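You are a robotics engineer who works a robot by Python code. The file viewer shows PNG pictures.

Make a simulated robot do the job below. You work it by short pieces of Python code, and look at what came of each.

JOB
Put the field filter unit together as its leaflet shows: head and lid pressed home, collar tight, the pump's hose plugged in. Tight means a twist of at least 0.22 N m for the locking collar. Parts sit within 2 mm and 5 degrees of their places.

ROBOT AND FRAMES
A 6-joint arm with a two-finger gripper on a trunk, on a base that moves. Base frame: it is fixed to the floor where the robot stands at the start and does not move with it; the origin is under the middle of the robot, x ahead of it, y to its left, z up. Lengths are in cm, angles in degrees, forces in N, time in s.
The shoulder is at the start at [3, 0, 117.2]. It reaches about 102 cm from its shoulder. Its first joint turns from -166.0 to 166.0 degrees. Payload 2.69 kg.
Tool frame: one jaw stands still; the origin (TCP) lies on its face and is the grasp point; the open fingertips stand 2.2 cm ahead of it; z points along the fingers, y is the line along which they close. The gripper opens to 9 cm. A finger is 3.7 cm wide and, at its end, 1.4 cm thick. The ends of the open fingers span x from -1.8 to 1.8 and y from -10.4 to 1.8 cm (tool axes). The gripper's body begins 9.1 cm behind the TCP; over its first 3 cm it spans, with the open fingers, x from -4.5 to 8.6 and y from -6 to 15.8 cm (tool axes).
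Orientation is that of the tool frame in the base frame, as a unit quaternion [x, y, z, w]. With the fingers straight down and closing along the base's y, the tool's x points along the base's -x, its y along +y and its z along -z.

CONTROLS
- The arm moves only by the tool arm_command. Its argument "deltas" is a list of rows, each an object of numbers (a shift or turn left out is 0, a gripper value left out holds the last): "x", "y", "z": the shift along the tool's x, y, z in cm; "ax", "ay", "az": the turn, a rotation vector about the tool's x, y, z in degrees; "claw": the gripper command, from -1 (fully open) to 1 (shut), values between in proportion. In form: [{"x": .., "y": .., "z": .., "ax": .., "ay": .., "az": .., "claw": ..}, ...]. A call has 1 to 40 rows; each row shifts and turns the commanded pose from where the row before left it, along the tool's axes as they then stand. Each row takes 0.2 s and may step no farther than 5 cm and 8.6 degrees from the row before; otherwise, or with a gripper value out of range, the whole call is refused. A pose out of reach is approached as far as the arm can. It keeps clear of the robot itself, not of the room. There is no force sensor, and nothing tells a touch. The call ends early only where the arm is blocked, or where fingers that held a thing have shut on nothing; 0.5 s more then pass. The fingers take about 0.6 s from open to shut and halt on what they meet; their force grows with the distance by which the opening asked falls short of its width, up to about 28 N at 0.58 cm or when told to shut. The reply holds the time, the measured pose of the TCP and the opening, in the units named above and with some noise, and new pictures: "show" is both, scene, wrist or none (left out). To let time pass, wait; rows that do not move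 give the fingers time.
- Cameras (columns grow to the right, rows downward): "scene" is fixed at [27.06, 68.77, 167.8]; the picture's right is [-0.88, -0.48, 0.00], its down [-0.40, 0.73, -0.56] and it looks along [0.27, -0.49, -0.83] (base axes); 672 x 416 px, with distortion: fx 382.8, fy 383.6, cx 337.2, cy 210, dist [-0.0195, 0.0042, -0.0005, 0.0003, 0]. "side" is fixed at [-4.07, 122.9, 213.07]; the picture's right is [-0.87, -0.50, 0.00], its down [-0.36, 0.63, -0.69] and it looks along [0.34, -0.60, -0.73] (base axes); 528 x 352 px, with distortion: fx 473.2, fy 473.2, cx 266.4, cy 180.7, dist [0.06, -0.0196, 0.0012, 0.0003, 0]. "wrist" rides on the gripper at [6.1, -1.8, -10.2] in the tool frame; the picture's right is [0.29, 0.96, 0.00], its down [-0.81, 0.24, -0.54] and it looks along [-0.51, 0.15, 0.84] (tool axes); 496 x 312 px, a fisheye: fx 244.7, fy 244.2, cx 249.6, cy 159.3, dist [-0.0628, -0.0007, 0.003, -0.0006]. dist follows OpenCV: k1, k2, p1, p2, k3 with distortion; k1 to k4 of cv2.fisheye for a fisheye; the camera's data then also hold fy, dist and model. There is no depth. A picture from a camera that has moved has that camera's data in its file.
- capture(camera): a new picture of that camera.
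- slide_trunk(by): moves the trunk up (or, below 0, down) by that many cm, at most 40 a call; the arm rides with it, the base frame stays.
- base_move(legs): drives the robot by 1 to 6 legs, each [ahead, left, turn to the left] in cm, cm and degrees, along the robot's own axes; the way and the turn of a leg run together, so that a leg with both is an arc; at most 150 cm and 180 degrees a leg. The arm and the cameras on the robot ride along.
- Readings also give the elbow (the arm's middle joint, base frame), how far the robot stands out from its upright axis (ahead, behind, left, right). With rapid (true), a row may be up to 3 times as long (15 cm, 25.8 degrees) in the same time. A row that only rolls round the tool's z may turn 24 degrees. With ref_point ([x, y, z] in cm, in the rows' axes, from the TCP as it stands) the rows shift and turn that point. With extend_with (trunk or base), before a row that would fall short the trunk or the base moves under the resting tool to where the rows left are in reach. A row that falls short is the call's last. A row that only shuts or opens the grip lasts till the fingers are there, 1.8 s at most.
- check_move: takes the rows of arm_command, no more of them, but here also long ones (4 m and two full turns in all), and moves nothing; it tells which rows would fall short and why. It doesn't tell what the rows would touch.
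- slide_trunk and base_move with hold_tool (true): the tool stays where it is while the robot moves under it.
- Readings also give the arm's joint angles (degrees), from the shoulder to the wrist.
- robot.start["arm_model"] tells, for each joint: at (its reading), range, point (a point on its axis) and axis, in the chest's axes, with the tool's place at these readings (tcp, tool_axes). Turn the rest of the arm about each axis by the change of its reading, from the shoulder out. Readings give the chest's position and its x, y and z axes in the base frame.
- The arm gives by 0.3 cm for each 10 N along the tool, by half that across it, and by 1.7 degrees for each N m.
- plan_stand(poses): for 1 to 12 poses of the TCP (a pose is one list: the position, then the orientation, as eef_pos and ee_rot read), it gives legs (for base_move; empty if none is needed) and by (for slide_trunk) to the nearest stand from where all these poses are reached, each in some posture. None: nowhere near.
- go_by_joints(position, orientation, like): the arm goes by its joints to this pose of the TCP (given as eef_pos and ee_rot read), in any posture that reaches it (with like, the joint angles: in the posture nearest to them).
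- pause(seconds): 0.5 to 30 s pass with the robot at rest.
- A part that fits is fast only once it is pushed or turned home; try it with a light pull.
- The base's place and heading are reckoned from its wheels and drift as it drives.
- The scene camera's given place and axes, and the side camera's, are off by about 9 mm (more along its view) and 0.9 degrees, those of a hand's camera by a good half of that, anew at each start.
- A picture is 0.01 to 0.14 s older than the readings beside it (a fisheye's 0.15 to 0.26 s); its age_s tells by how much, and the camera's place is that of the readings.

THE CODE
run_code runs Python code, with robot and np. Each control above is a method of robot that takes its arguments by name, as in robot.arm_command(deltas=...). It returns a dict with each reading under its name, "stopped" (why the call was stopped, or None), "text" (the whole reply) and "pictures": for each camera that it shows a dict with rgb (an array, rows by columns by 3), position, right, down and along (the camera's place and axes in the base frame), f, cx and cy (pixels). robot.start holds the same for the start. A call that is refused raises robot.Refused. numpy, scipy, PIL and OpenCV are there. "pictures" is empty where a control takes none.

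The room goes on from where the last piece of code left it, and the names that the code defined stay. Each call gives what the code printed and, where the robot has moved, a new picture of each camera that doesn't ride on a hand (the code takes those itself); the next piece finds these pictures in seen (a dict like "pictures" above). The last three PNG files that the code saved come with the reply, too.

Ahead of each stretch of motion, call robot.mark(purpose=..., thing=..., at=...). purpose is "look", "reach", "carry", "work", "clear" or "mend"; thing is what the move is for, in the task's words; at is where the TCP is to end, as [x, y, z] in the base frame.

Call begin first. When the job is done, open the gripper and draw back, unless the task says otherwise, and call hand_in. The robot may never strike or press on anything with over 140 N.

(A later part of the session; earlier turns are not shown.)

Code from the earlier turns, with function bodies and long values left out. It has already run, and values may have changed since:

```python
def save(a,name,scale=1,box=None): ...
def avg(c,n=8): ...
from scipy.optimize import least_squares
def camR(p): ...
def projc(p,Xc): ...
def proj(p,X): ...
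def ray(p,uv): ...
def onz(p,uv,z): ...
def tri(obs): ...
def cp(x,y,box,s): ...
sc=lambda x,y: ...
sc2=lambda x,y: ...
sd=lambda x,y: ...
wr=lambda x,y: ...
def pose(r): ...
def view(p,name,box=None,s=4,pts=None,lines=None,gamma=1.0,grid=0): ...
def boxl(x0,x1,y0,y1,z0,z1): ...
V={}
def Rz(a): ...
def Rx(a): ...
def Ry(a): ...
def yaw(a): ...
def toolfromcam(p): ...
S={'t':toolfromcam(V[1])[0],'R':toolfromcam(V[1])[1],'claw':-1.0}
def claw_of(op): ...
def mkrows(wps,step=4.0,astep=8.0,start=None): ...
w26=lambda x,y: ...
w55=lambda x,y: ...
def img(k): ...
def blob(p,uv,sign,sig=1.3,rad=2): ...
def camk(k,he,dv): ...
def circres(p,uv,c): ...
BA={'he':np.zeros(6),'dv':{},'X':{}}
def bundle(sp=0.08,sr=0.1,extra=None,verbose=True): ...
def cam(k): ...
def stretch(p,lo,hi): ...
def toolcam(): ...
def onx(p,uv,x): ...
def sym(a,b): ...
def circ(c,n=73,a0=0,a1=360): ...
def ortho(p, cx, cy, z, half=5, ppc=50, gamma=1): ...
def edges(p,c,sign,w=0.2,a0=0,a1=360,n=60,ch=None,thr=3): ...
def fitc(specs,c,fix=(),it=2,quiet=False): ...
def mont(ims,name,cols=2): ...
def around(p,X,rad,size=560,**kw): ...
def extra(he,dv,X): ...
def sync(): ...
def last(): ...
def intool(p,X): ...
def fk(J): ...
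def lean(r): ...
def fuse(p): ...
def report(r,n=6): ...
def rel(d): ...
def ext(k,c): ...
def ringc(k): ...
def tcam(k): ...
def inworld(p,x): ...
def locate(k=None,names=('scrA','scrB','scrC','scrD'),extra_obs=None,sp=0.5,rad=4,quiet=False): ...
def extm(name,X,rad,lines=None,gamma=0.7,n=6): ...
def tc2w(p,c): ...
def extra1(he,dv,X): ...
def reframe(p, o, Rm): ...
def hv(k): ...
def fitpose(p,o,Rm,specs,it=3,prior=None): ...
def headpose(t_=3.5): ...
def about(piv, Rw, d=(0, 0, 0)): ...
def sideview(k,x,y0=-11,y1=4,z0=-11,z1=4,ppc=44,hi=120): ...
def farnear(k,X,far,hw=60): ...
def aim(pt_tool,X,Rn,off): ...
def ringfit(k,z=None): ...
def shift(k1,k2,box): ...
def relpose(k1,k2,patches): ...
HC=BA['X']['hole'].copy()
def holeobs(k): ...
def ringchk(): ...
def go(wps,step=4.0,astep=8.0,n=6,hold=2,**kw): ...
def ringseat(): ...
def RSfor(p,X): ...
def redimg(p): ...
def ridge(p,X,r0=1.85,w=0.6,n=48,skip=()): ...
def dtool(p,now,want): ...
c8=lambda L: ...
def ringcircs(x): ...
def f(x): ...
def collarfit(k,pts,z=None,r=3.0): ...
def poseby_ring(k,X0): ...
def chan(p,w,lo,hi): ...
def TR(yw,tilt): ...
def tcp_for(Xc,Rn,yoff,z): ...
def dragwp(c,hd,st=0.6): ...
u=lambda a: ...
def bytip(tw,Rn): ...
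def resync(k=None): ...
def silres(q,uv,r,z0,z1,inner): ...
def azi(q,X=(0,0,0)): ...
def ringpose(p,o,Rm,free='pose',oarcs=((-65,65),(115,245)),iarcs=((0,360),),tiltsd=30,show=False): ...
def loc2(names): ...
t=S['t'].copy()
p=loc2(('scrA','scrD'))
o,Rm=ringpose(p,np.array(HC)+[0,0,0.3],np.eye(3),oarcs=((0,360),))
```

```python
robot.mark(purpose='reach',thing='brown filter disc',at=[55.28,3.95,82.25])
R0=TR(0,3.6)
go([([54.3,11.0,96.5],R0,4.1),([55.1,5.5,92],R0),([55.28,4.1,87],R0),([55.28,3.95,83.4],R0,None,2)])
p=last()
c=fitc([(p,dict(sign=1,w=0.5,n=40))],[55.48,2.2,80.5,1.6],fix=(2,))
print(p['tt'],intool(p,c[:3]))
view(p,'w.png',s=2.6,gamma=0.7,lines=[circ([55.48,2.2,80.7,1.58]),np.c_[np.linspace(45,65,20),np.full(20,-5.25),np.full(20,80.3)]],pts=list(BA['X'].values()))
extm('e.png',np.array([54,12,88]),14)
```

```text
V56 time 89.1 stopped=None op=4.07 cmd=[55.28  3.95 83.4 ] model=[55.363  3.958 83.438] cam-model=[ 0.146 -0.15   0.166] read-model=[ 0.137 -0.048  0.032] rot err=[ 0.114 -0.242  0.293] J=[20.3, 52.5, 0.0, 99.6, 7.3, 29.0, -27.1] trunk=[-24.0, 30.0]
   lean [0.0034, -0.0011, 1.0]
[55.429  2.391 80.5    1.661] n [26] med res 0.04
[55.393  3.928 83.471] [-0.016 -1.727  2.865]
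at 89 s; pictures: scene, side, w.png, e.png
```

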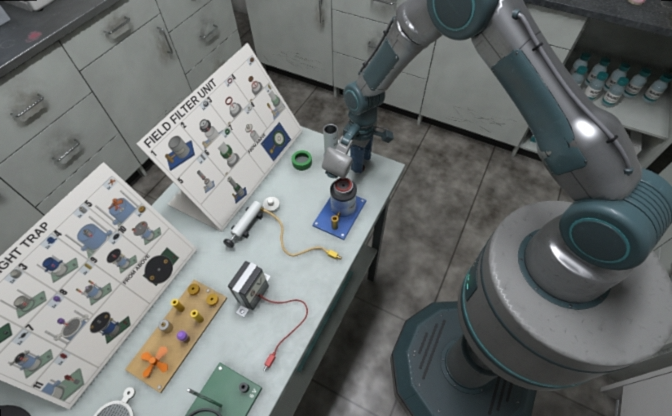

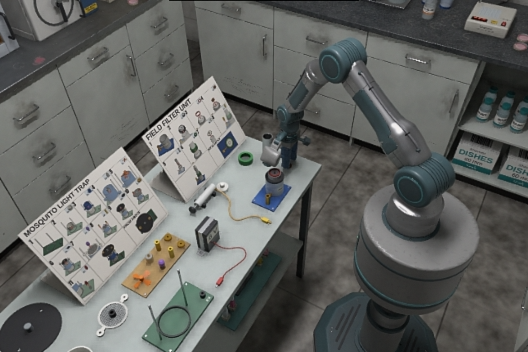

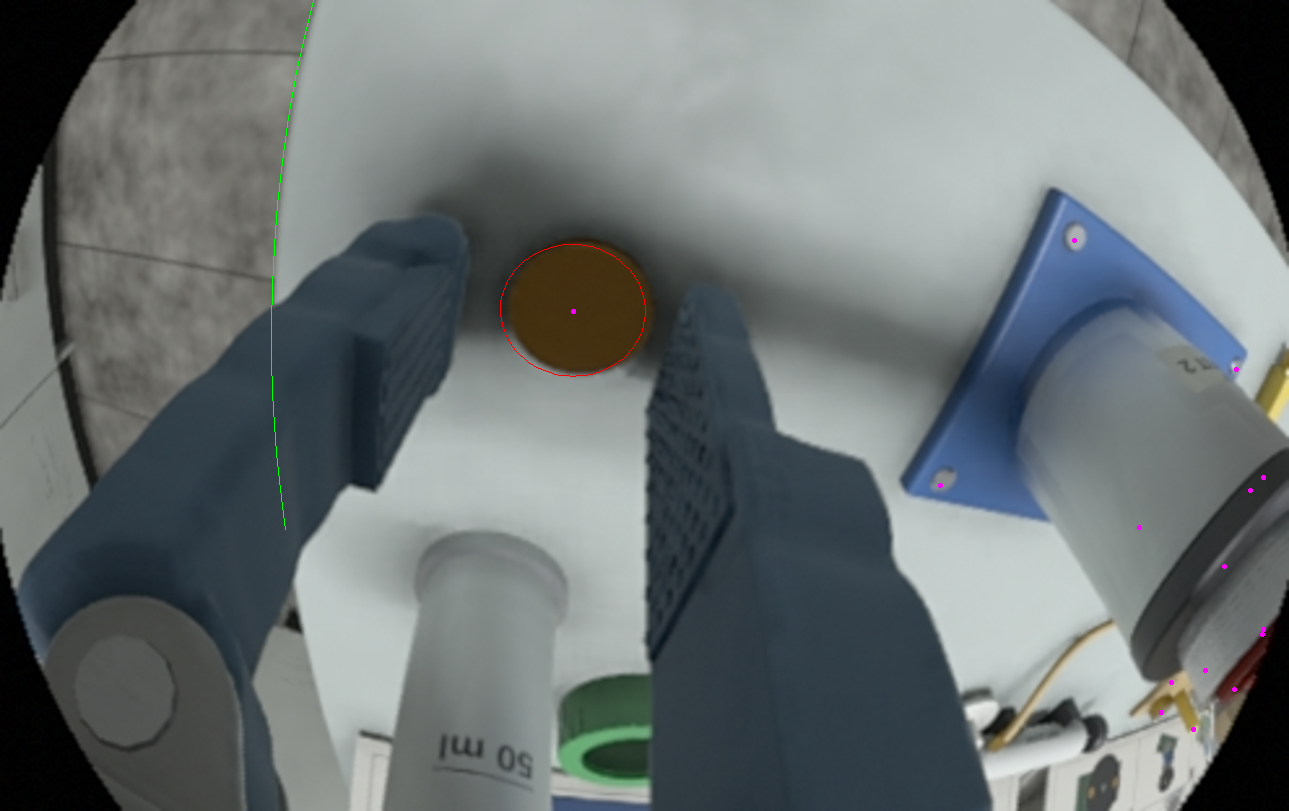

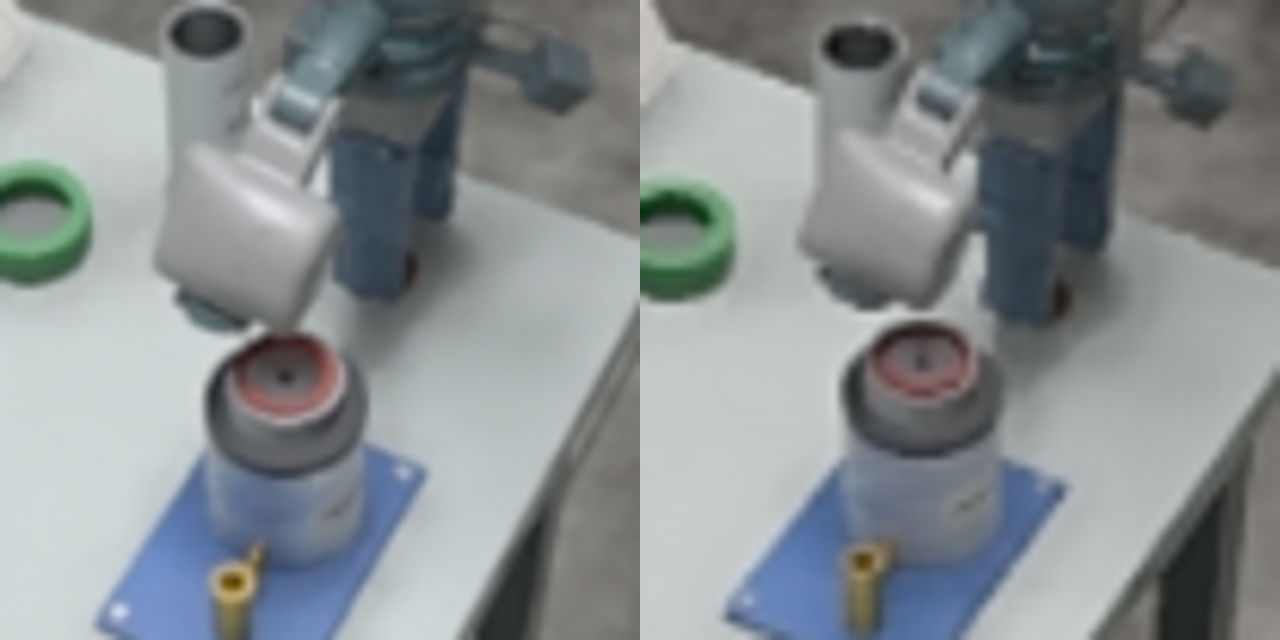

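```python
p=locate(None,('scrA','scrB'),sp=0.15)
view(p,'w.png',box=(180,80,280,160),s=12,gamma=0.5)
e=edges(p,[55.45,2.25,80.5,1.6],-1,0.5,0,360,n=72,ch=(1,0,-1),thr=1)
for h in (0.3,0.4,0.5):
    def f(x):
        q=reframe(p,np.array([x[0],x[1],80.3]),np.eye(3)); return silres(q,e,x[2],0,h,False)
    s=least_squares(f,[55.45,2.25,1.55],loss='cauchy',f_scale=0.3); print(h,s.x,len(e),np.median(abs(s.fun)),intool(p,np.array([*s.x[:2],80.3+h/2])))
```

```text
located [55.511  3.731 83.636] minus model [ 0.148 -0.227  0.198] res [-0.19 -0.12  0.18  0.17]
0.3 [55.673  2.199  1.588] 72 0.2627975205368228 [-0.124 -1.738  3.081]
0.4 [55.65   2.2    1.571] 72 0.32570044546700805 [-0.102 -1.733  3.031]
0.5 [55.623  2.2    1.551] 72 0.41259297180103105 [-0.075 -1.729  2.981]
at 89 s; pictures: w.png
```

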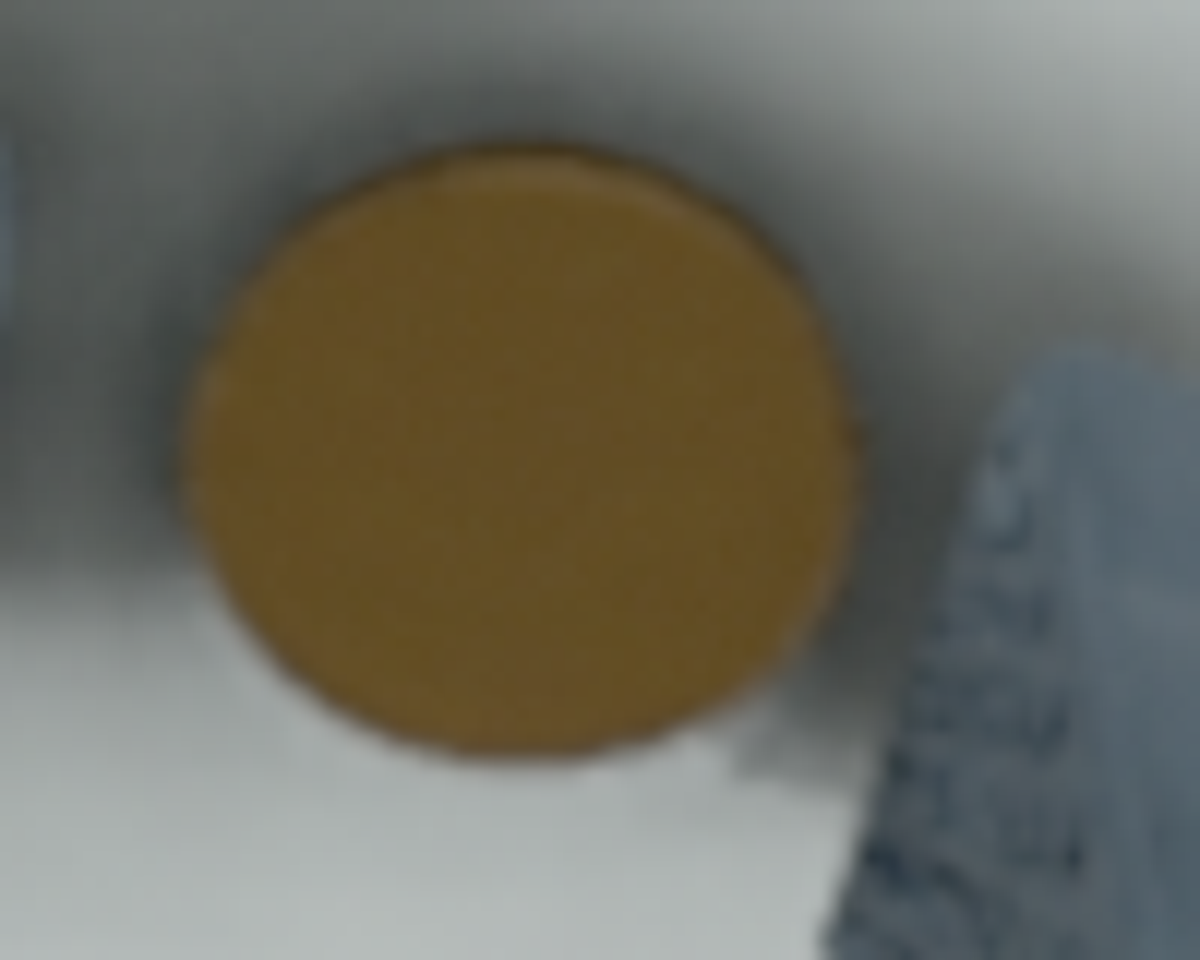

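```python
robot.mark(purpose='work',thing='brown filter disc',at=[55.28,-1.8,82.15])
go([([55.28,4.12,82.5],R0,None,1),([55.28,4.1,82.15],R0,None,0.4),([55.28,3.6,82.15],R0,None,0.3),([55.28,-1.8,82.15],R0,None,0.6)])
p=locate(None,('scrA','scrB'),sp=0.15)
def discfit(p,X,h=0.5,r=None,z0=80.3):
    X=np.array(X,float)
    for it in range(2):
        e=edges(p,[X[0],X[1],z0+h/2,1.58],-1,0.5,0,360,n=72,ch=(1,0,-1),thr=1)
        def f(x):
            q=reframe(p,np.array([x[0],x[1],z0]),np.eye(3)); return silres(q,e,x[2],0,h,False)
        s=least_squares(f,[X[0],X[1],1.55],loss='cauchy',f_scale=0.3); X=s.x
    o=np.array([*s.x[:2],z0+h/2]); print('disc',s.x,len(e),np.median(abs(s.fun)).round(2),'tool',intool(p,o)); return o
o=discfit(p,inworld(p,[-0.1,-1.5,1.7]))
view(p,'w.png',s=2.6,gamma=0.7,lines=[circ([o[0],o[1],80.8,1.55]),np.c_[np.linspace(45,65,20),np.full(20,-5.25),np.full(20,80.3)]],pts=[BA['X']['scrA'],BA['X']['scrB']])
view(p,'w2.png',box=(150,40,310,190),s=7,gamma=0.6)
```

```text
V57 time 92.2 stopped=None op=4.07 cmd=[55.28 -1.8  82.15] model=[55.355 -1.815 82.18 ] cam-model=[ 0.126 -0.038  0.215] read-model=[ 0.105 -0.215  0.02 ] rot err=[ 0.05  -0.188  0.291] J=[25.7, 55.8, 0.0, 94.2, 6.6, 31.5, -31.7] trunk=[-24.0, 30.0]
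   lean [0.0033, -0.0014, 1.0]
located [55.499 -2.101 82.455] minus model [ 0.144 -0.286  0.275] res [ 0.15 -0.01 -0.16 -0.  ]
disc [55.728 -3.427  1.537] 72 0.32 tool [-0.221 -1.447  1.816]
at 92 s; pictures: scene, side, w.png, w2.png
```

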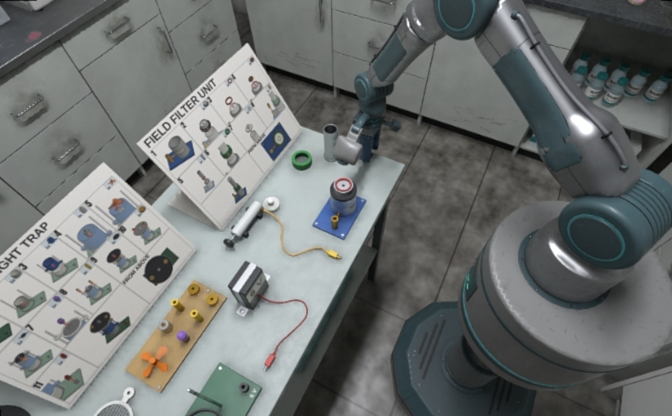

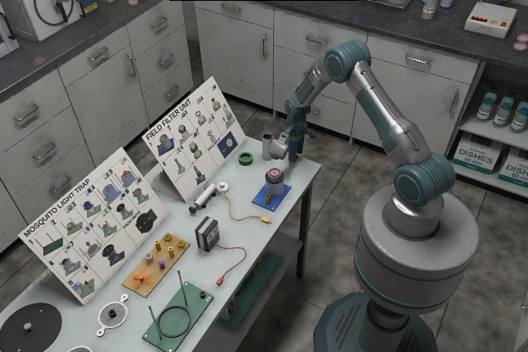

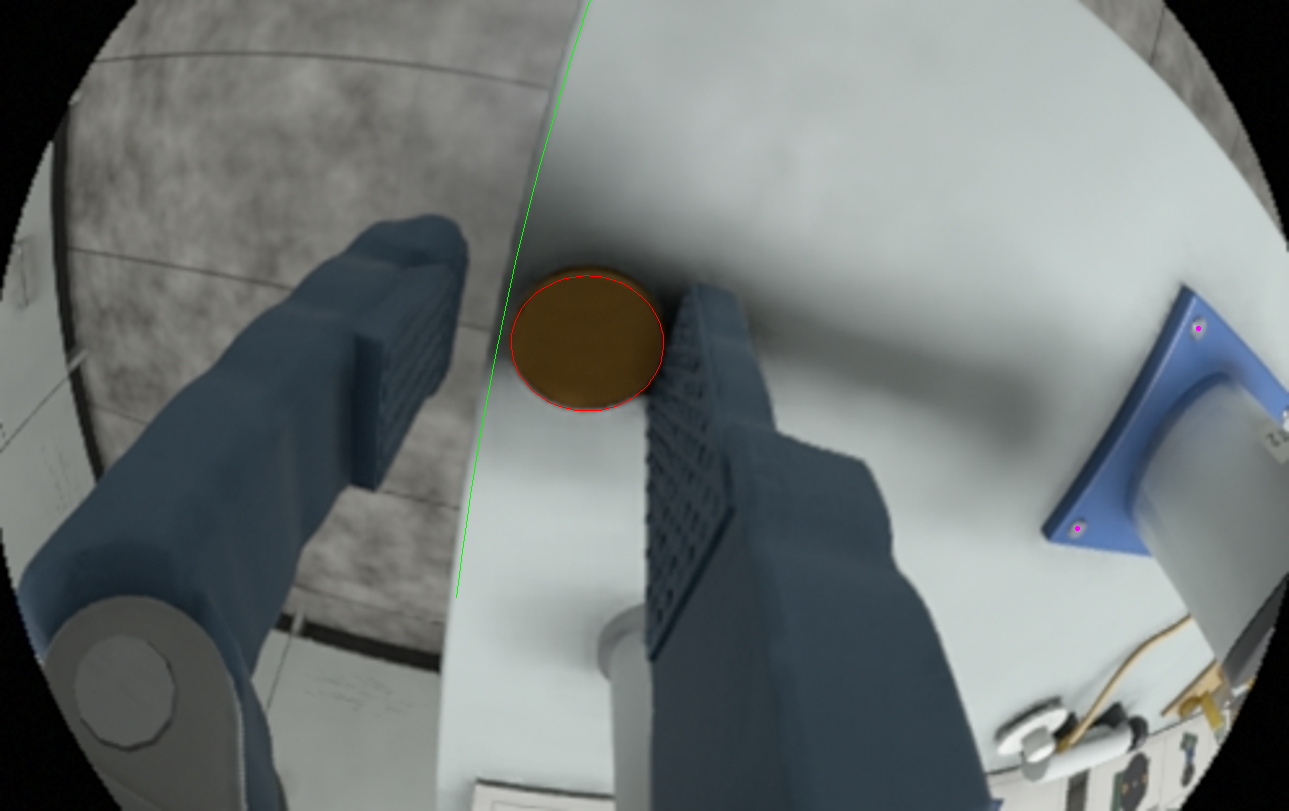

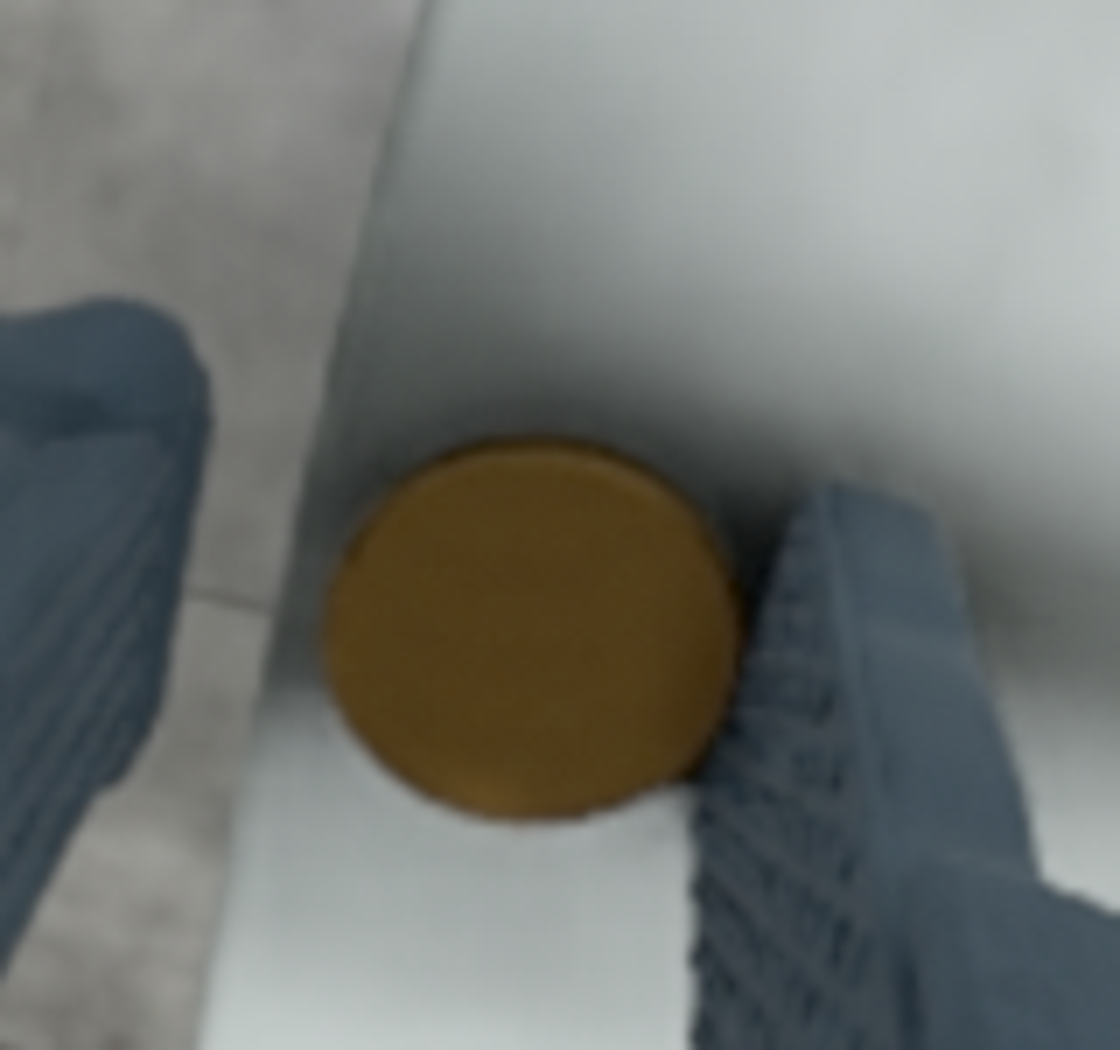

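```python
robot.mark(purpose='work',thing='brown filter disc',at=[55.28,-3.1,82.0])
piv=S['t']+S['R']@np.array([0,0.05,1.7])
wps=[]
for f in (0.33,0.66,1.0):
    t,R=about(piv,TR(0,3.6+7.4*f)@S['R'].T,(0,-1.05*f,-0.1*f)); wps.append((t,R,None,1))
go(wps)
p=locate(None,('scrA','scrB'),sp=0.15)
o=discfit(p,inworld(p,[-0.2,-1.45,1.5]))
print(p['tt'],inworld(p,[0,0,1.93]))
view(p,'w.png',s=2.6,gamma=0.7,lines=[circ([o[0],o[1],80.8,1.55]),np.c_[np.linspace(45,65,20),np.full(20,-5.4),np.full(20,80.3)]],pts=[BA['X']['scrA'],BA['X']['scrB']])
view(p,'w2.png',box=(150,40,310,190),s=7,gamma=0.6)
```

```text
V58 time 93.3 stopped=None op=4.07 cmd=[55.28  -3.067 82.016] model=[55.355 -3.09  82.042] cam-model=[0.002 0.067 0.181] read-model=[ 0.155 -0.06   0.128] rot err=[-0.105  0.108 -0.073] J=[29.3, 58.0, 0.0, 89.7, 15.4, 38.5, -41.8] trunk=[-24.0, 30.0]
   lean [0.0033, -0.0015, 1.0]
located [55.444 -3.193 82.501] minus model [ 0.09  -0.104  0.46 ] res [ 0.05 -0.06 -0.03  0.08]
disc [55.712 -4.294  1.575] 72 0.41 tool [-0.273 -1.451  1.706]
[55.444 -3.193 82.501] [55.441 -2.826 80.607]
at 93 s; pictures: scene, side, w.png, w2.png
```

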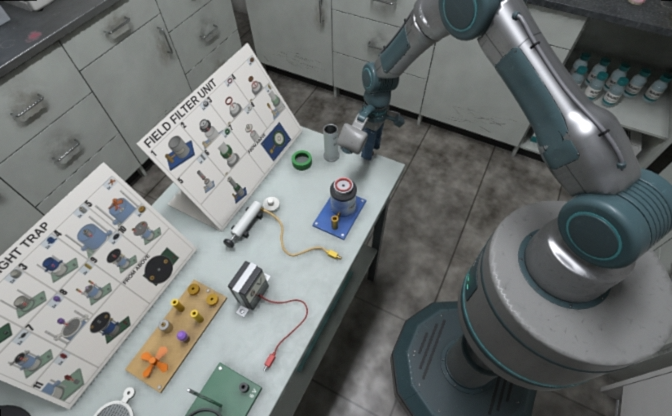

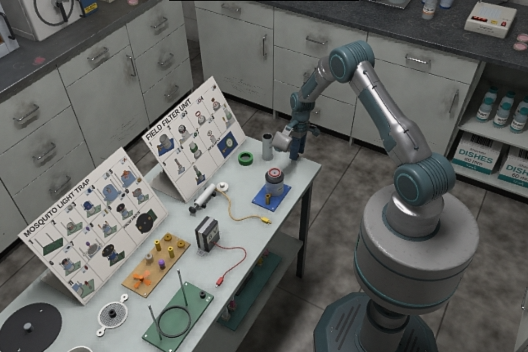

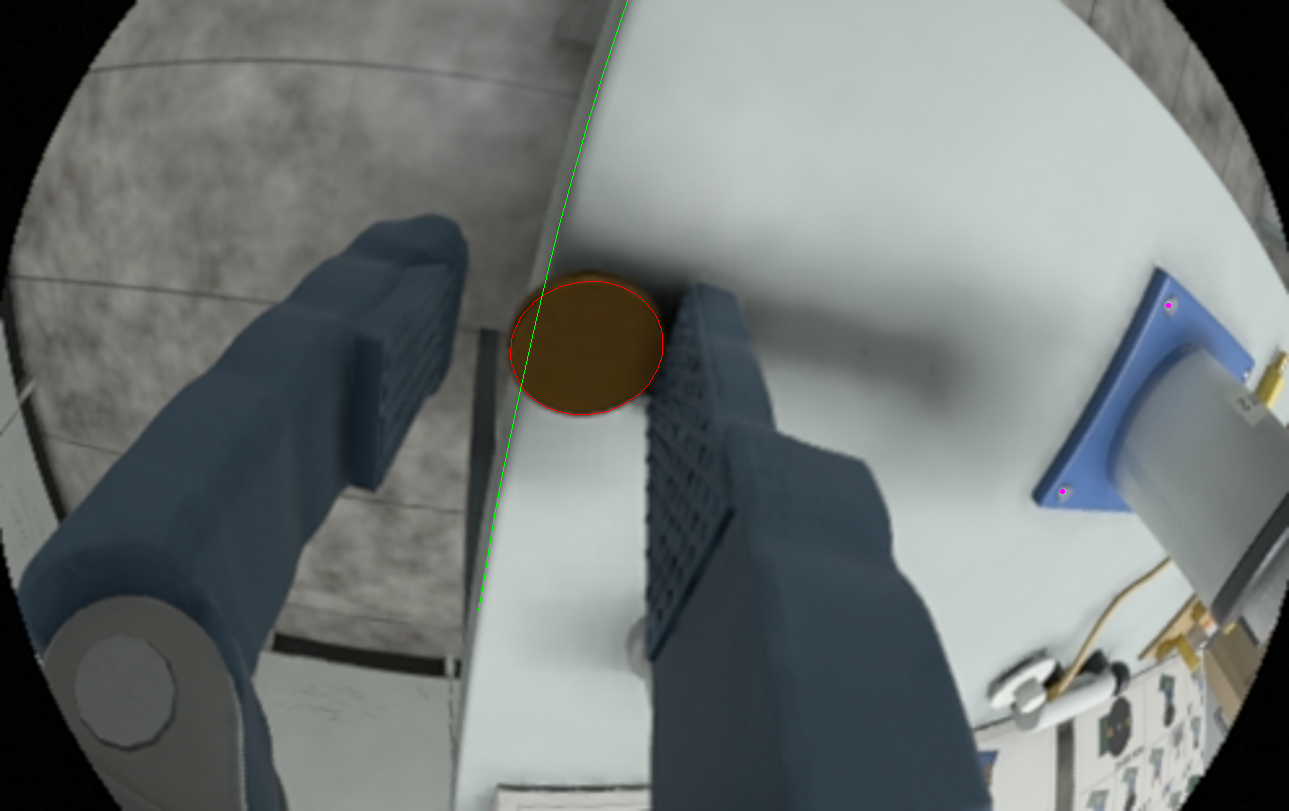

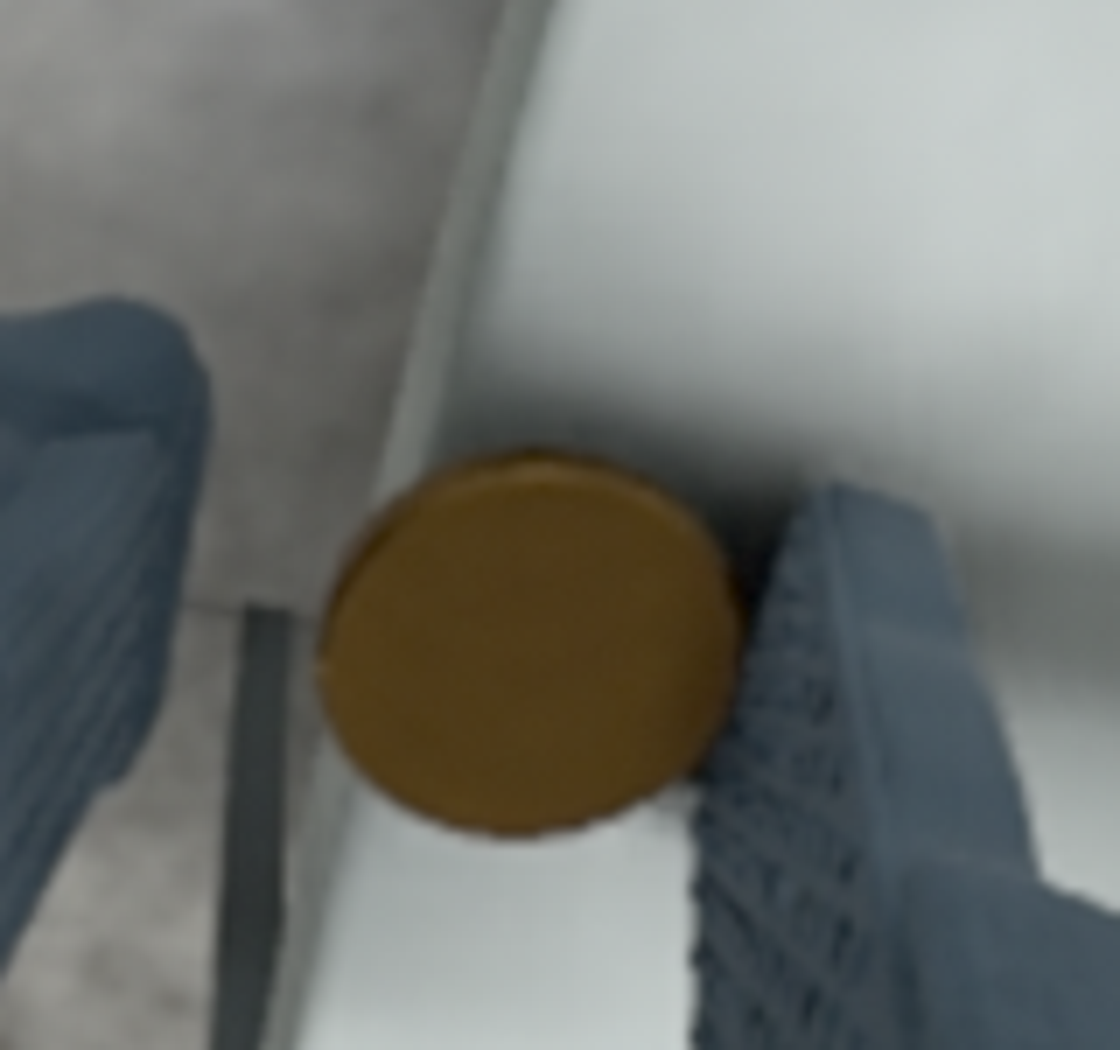

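```python
robot.mark(purpose='reach',thing='brown filter disc',at=[55.28,-3.3,82.03])
t=rel([0,-0.25,0.01])
go([(t,None,3.6),(t,None,3.3),(t,None,None),(t,None,2.75),(t,None,None)],hold=3)
p=last()
o=discfit(p,inworld(p,[-0.2,-1.45,1.5]))
view(p,'w2.png',box=(150,40,310,190),s=7,gamma=0.6)
```

```text
V59 time 95.6 stopped=None op=2.9 cmd=[55.28  -3.317 82.026] model=[55.355 -3.34  82.051] cam-model=[ 0.157 -0.068  0.234] read-model=[0.225 0.03  0.089] rot err=[-0.232 -0.178 -0.018] J=[29.5, 58.0, 0.0, 89.5, 15.4, 38.5, -42.1] trunk=[-24.0, 30.0]
   lean [0.0033, -0.0015, 1.0]
disc [55.434 -4.479  1.507] 72 0.45 tool [-0.044 -1.395  1.311]
at 96 s; pictures: scene, side, w2.png
```

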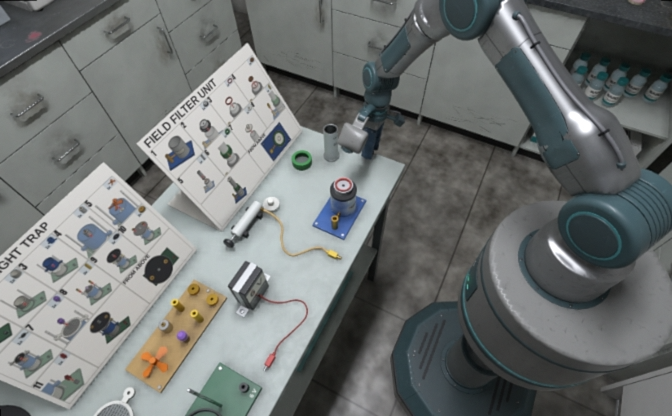

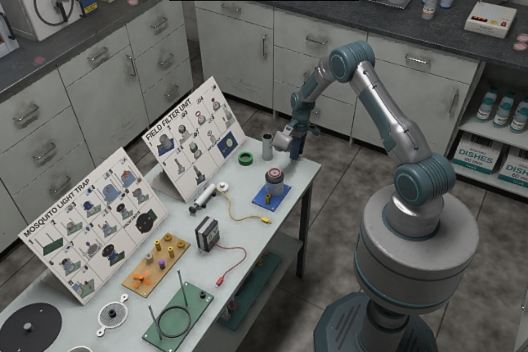

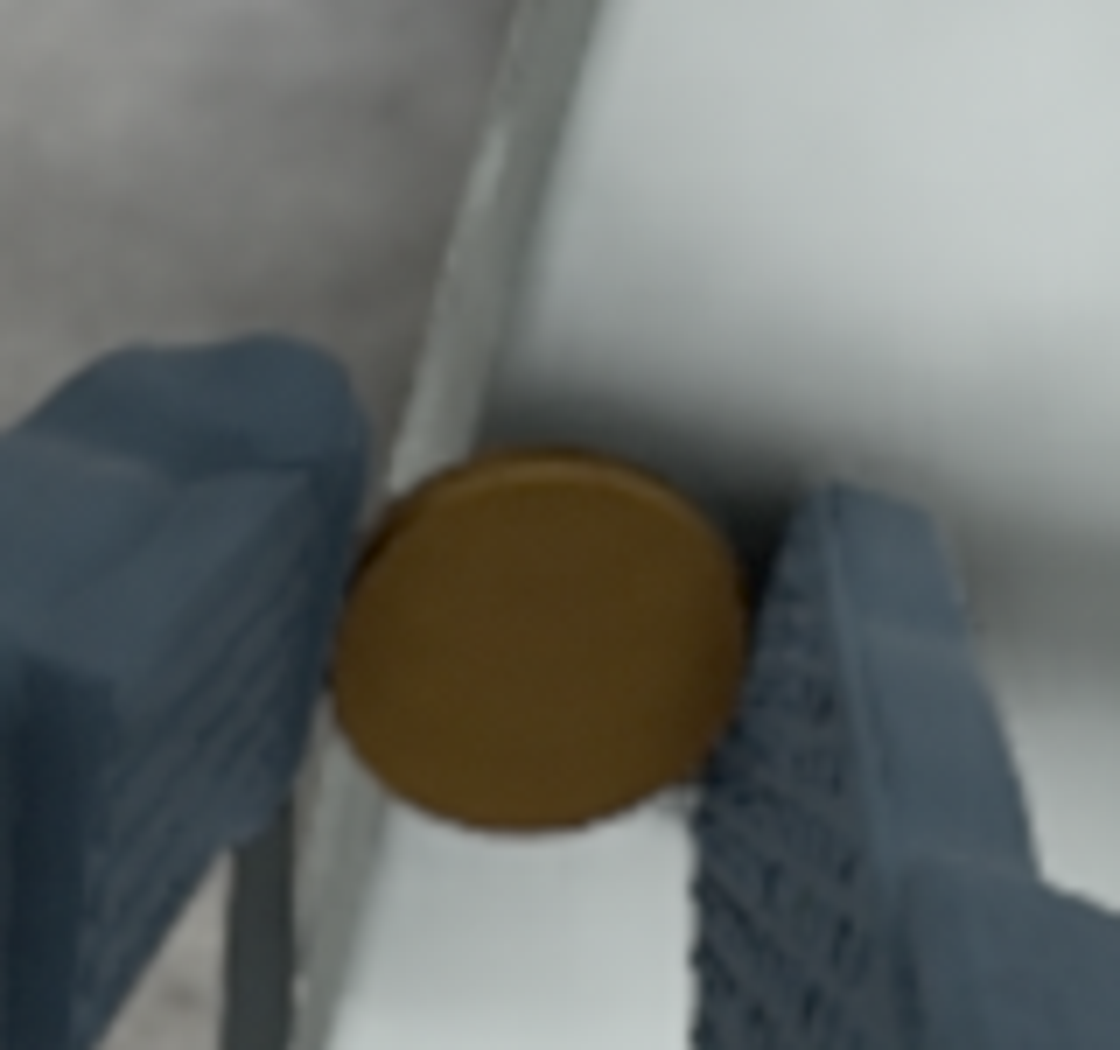

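```python
robot.mark(purpose='carry',thing='brown filter disc',at=[53.2,18.2,96])
go([(rel([0,0,0.9]),None,None,0.45),(rel([0,1.5,1.6]),None,None,1),(rel([-0.2,4.5,3.5]),None,None,2)])
p=last()
view(p,'w2.png',box=(150,40,310,190),s=7,gamma=0.6)
```

```text
V60 time 97.5 stopped=None op=2.9 cmd=[55.08   1.183 85.526] model=[55.164  1.155 85.552] cam-model=[-0.123 -0.055  0.043] read-model=[ 0.026 -0.085 -0.072] rot err=[ 0.21  -0.01   0.009] J=[25.9, 52.2, 0.0, 95.9, 16.5, 37.8, -39.5] trunk=[-24.0, 30.0]
   lean [0.0034, -0.0015, 1.0]
at 97 s; pictures: scene, side, w2.png
```

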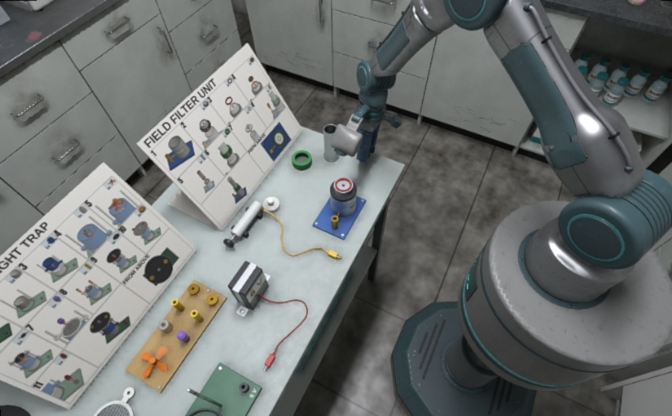

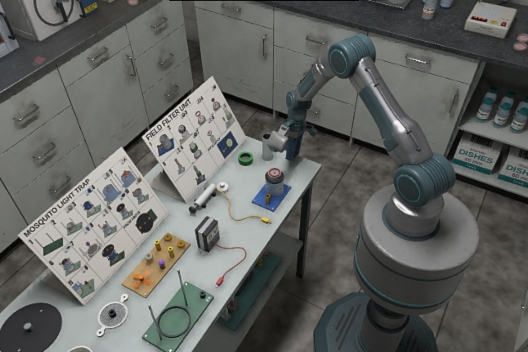

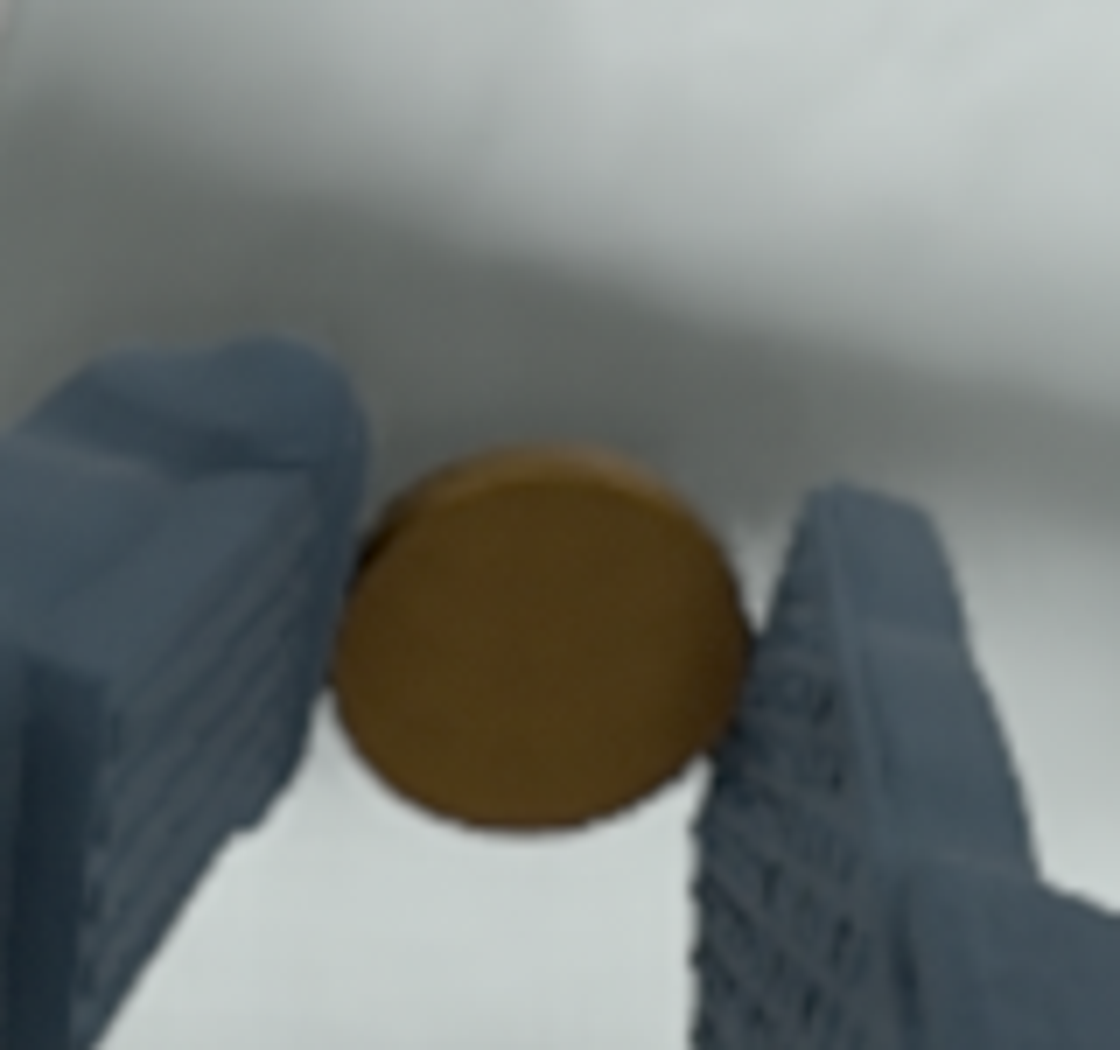

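```python
def discpose(p,ot,Rd,r=1.53,h=0.5):
    Rm=p['Rt']@Rd; o=inworld(p,ot)
    for it in range(3):
        q=reframe(p,o,Rm); a=azi(q)
        e=np.concatenate([edges(q,[0,0,0,1.58],-1,0.4,a+x,a+y,n=30,ch=(1,0,-1),thr=1) for x,y in((-70,70),(110,250))])
        f=lambda x:silres(reframe(p,o+x,Rm),e,r,-h/2,h/2,False)
        s=least_squares(f,np.zeros(3),loss='cauchy',f_scale=0.3); o=o+s.x
    print('disc',o,'tool',intool(p,o),np.median(abs(s.fun)).round(2)); return intool(p,o)
RD=cam(59)['Rt'].T
for r_,h_ in((1.53,0.5),(1.55,0.4),(1.55,0.5),(1.6,0.4)): discpose(last(),[-0.1,-1.4,1.45],RD,r_,h_)
DISC_T=discpose(last(),[-0.1,-1.4,1.45],RD)
R1=TR(0,9.5)
off=np.array([0.12,-0.06,0.0])
t1=aim(DISC_T,np.array(HC)+[0,0,0.5+0.25+1.1],R1,off); print(t1)
robot.mark(purpose='carry',thing='brown filter disc',at=list(t1))
go([([54.7,4.5,91],R1),([54,11,95.6],R1),(t1+[0,-2,1.4],R1),(t1+[0,0,0.7],R1,None,2),(t1,R1,None,1)])
p=locate(None,('scrA','scrD'),sp=0.12)
view(p,'w2.png',box=(150,40,310,190),s=7,gamma=0.6,lines=[circ([HC[0],HC[1],90.92,2.43]),circ([HC[0],HC[1],91.1,2.1]),circ([HC[0],HC[1],88.95,3.35])])
discpose(p,DISC_T,RD)
```

```text
disc [55.259  0.056 83.777] tool [-0.118 -1.414  1.539] 0.27
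disc [55.245  0.042 83.816] tool [-0.104 -1.42   1.498] 0.26
disc [55.328  0.088 83.642] tool [-0.188 -1.409  1.677] 0.27
disc [55.423  0.13  83.473] tool [-0.282 -1.4    1.851] 0.3
disc [55.259  0.056 83.777] tool [-0.118 -1.414  1.539] 0.27
[53.174 17.968 94.399]
V61 time 99.7 stopped=None op=2.9 cmd=[53.174 17.968 94.399] model=[53.243 18.011 94.466] cam-model=[ 0.251 -0.053  0.073] read-model=[ 0.107 -0.211 -0.116] rot err=[0.045 0.024 0.228] J=[13.6, 38.4, 0.0, 109.3, 30.5, 41.6, -38.5] trunk=[-24.0, 30.0]
   lean [0.0032, -0.0006, 1.0]
located [53.388 17.915 94.554] minus model [ 0.145 -0.096  0.089] res [-0.03  0.05  0.04 -0.04]
disc [53.502 17.102 92.66 ] tool [-0.115 -1.42   1.494] 0.42
at 100 s; pictures: scene, side, w2.png
```

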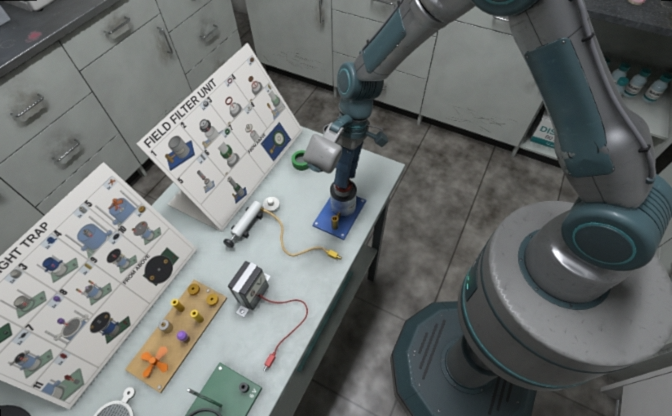

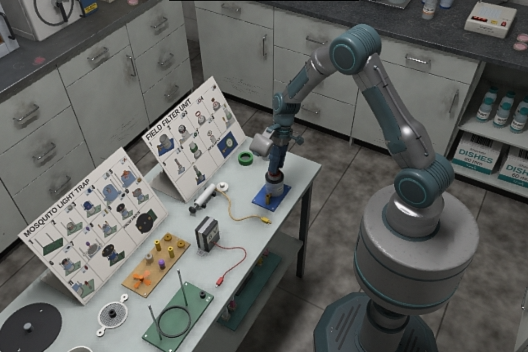

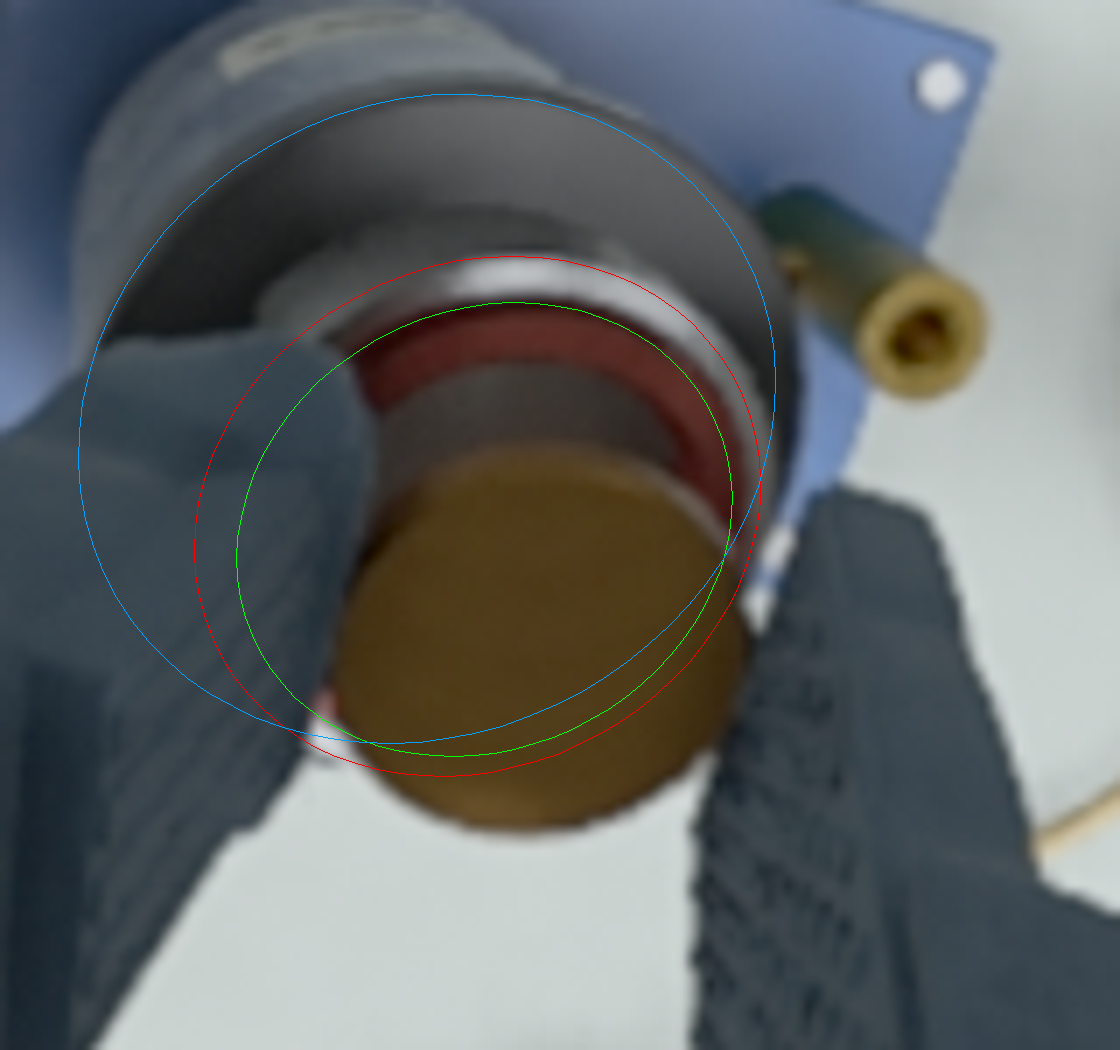

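```python
def arcfit(p,a0=115,a1=215,quiet=False):
    ci=fitc([(p,dict(sign=1,w=0.25,a0=a0,a1=a1,n=30,ch=(1,-.5,-.5),thr=0.7))],[HC[0],HC[1],91.1,1.68],fix=(2,3),quiet=True)
    co=fitc([(p,dict(sign=-1,w=0.25,a0=a0,a1=a1,n=30,ch=(1,-.5,-.5),thr=0.7))],[HC[0],HC[1],91.0,2.1],fix=(2,3),quiet=True)
    if not quiet: print('inner',ci[:2]-HC[:2],'outer',co[:2]-HC[:2])
    return (ci[:2]+co[:2])/2
HC=np.array(HC)
for k in (54,55,61): arcfit(cam(k))
DISC_T=np.array([-0.10,-1.417,1.5])
p=cam(61); print(inworld(p,DISC_T)-HC, inworld(p,[0,0.05,1.93]), inworld(p,[0,-3.5,1.45]))
```

```text
inner [0.004 0.01 ] outer [-0.146  0.04 ]
inner [0.011 0.029] outer [-0.028  0.039]
inner [0.013 0.179] outer [0.042 0.225]
[ 0.079 -0.008  2.041] [53.378 18.631 92.761] [53.397 15.135 91.98 ]
at 100 s; pictures: none, as the robot has not moved
```

```python
RDISC=cam(59)['Rt'].T.copy(); RD=np.diag([-1.,1,-1])
Rp=TR(0,9.5); print(Rp)
off=np.array([0.17,-0.06,0.1])
t1=aim(DISC_T,HC+[0,0.08,0.5+0.25+0.5],Rp,off); print(t1)
assert abs(Rp[2,1]-np.sin(np.radians(9.5)))<1e-3
robot.mark(purpose='carry',thing='brown filter disc',at=list(t1))
go([(t1,Rp,None,0.4)],astep=4)
p=locate(None,('scrA','scrD'),sp=0.12)
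view(p,'w2.png',box=(150,40,310,190),s=7,gamma=0.6,lines=[circ([HC[0],HC[1],90.92,2.43]),circ([HC[0],HC[1],91.1,2.1]),circ([HC[0],HC[1],91.1,1.68])])
discpose(p,DISC_T,RDISC); arcfit(p)
print(inworld(p,DISC_T)-HC, inworld(p,[0,0.05,1.93]), inworld(p,[0,-3.5,1.45]))
```

```text
[[-1.     0.    -0.   ]
 [-0.     0.986  0.165]
 [ 0.     0.165 -0.986]]
[53.138 18.404 93.478]
V62 time 100.8 stopped=None op=2.9 cmd=[53.138 18.404 93.478] model=[53.197 18.467 93.552] cam-model=[ 0.097 -0.019  0.129] read-model=[ 0.103 -0.047 -0.042] rot err=[-0.072 -0.358  0.112] J=[8.3, 37.0, 0.0, 111.7, 17.2, 33.3, -22.9] trunk=[-24.0, 30.0]
   lean [0.0031, -0.0004, 1.0]
located [53.334 18.496 93.619] minus model [0.138 0.029 0.068] res [ 0.   -0.03 -0.01  0.05]
disc [53.502 17.352 91.85 ] tool [-0.155 -1.418  1.559] 0.45
inner [-0.071  0.206] outer [-0.142  0.191]
[0.039 0.229 1.293] [53.347 18.861 91.724] [53.351 15.281 91.615]
at 101 s; pictures: scene, side, w2.png
```

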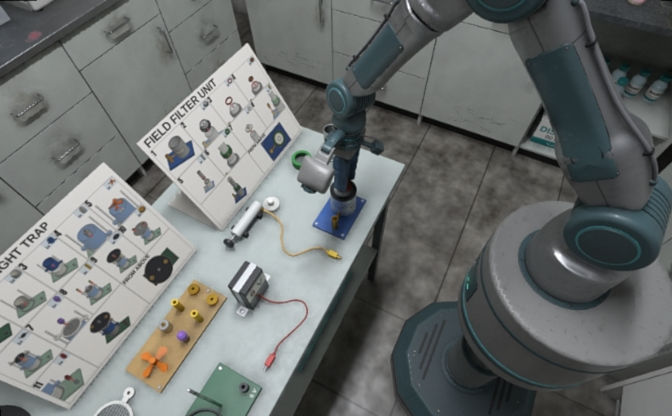

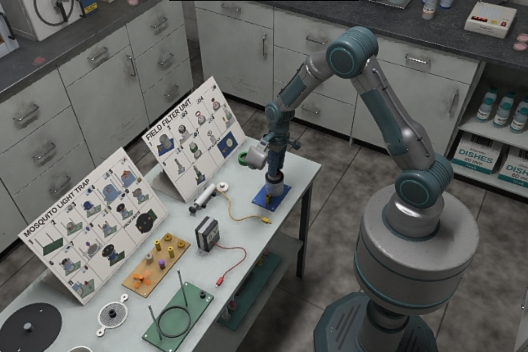

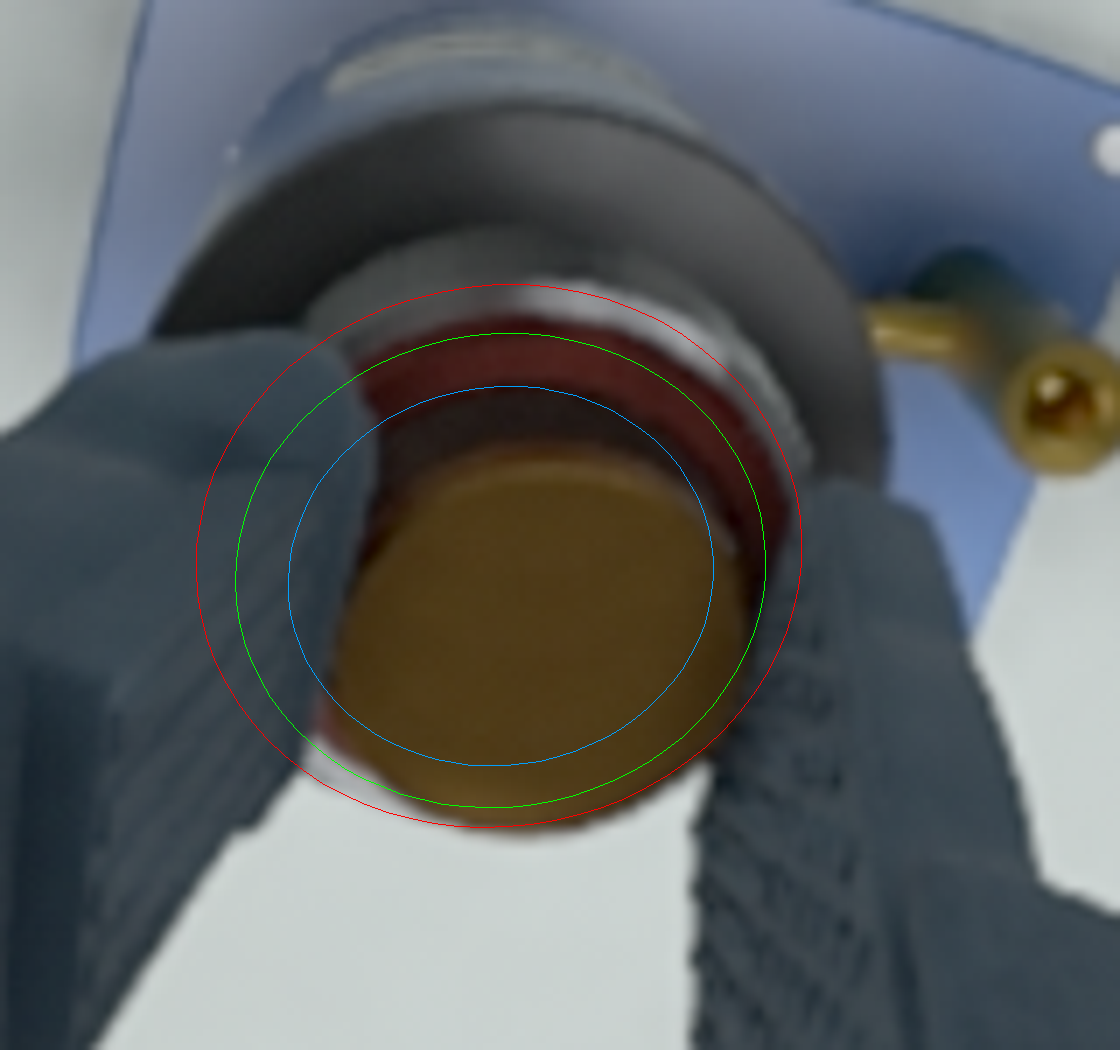

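```python
robot.mark(purpose='carry',thing='brown filter disc',at=list(rel([-0.11,0.02,-0.38])))
go([(rel([-0.11,0.02,-0.38]),None,None,0.2)])
p=locate(None,('scrA','scrD'),sp=0.12)
view(p,'w2.png',box=(150,40,310,190),s=7,gamma=0.6,lines=[circ([HC[0],HC[1],90.92,2.43]),circ([HC[0],HC[1],91.1,2.1]),circ([HC[0],HC[1],91.1,1.68])])
discpose(p,DISC_T,RDISC); arcfit(p)
print(inworld(p,DISC_T)-HC, inworld(p,[0,0.05,1.93]), inworld(p,[0,-3.5,1.45]))
```

```text
V63 time 101.7 stopped=None op=2.9 cmd=[53.028 18.424 93.098] model=[53.096 18.487 93.166] cam-model=[ 0.217 -0.026  0.068] read-model=[ 0.174 -0.027  0.034] rot err=[-0.166 -0.347  0.102] J=[8.2, 37.3, 0.0, 111.8, 17.3, 33.0, -23.1] trunk=[-24.0, 30.0]
   lean [0.0032, -0.0004, 1.0]
located [53.261 18.43  93.314] minus model [ 0.164 -0.057  0.148] res [-0.04  0.    0.03  0.02]
disc [53.235 17.198 91.96 ] tool [ 0.036 -1.435  1.137] 0.52
inner [-0.044  0.178] outer [-0.126  0.127]
[-0.034  0.161  0.99 ] [53.272 18.793 91.418] [53.279 15.212 91.316]
at 102 s; pictures: scene, side, w2.png
```

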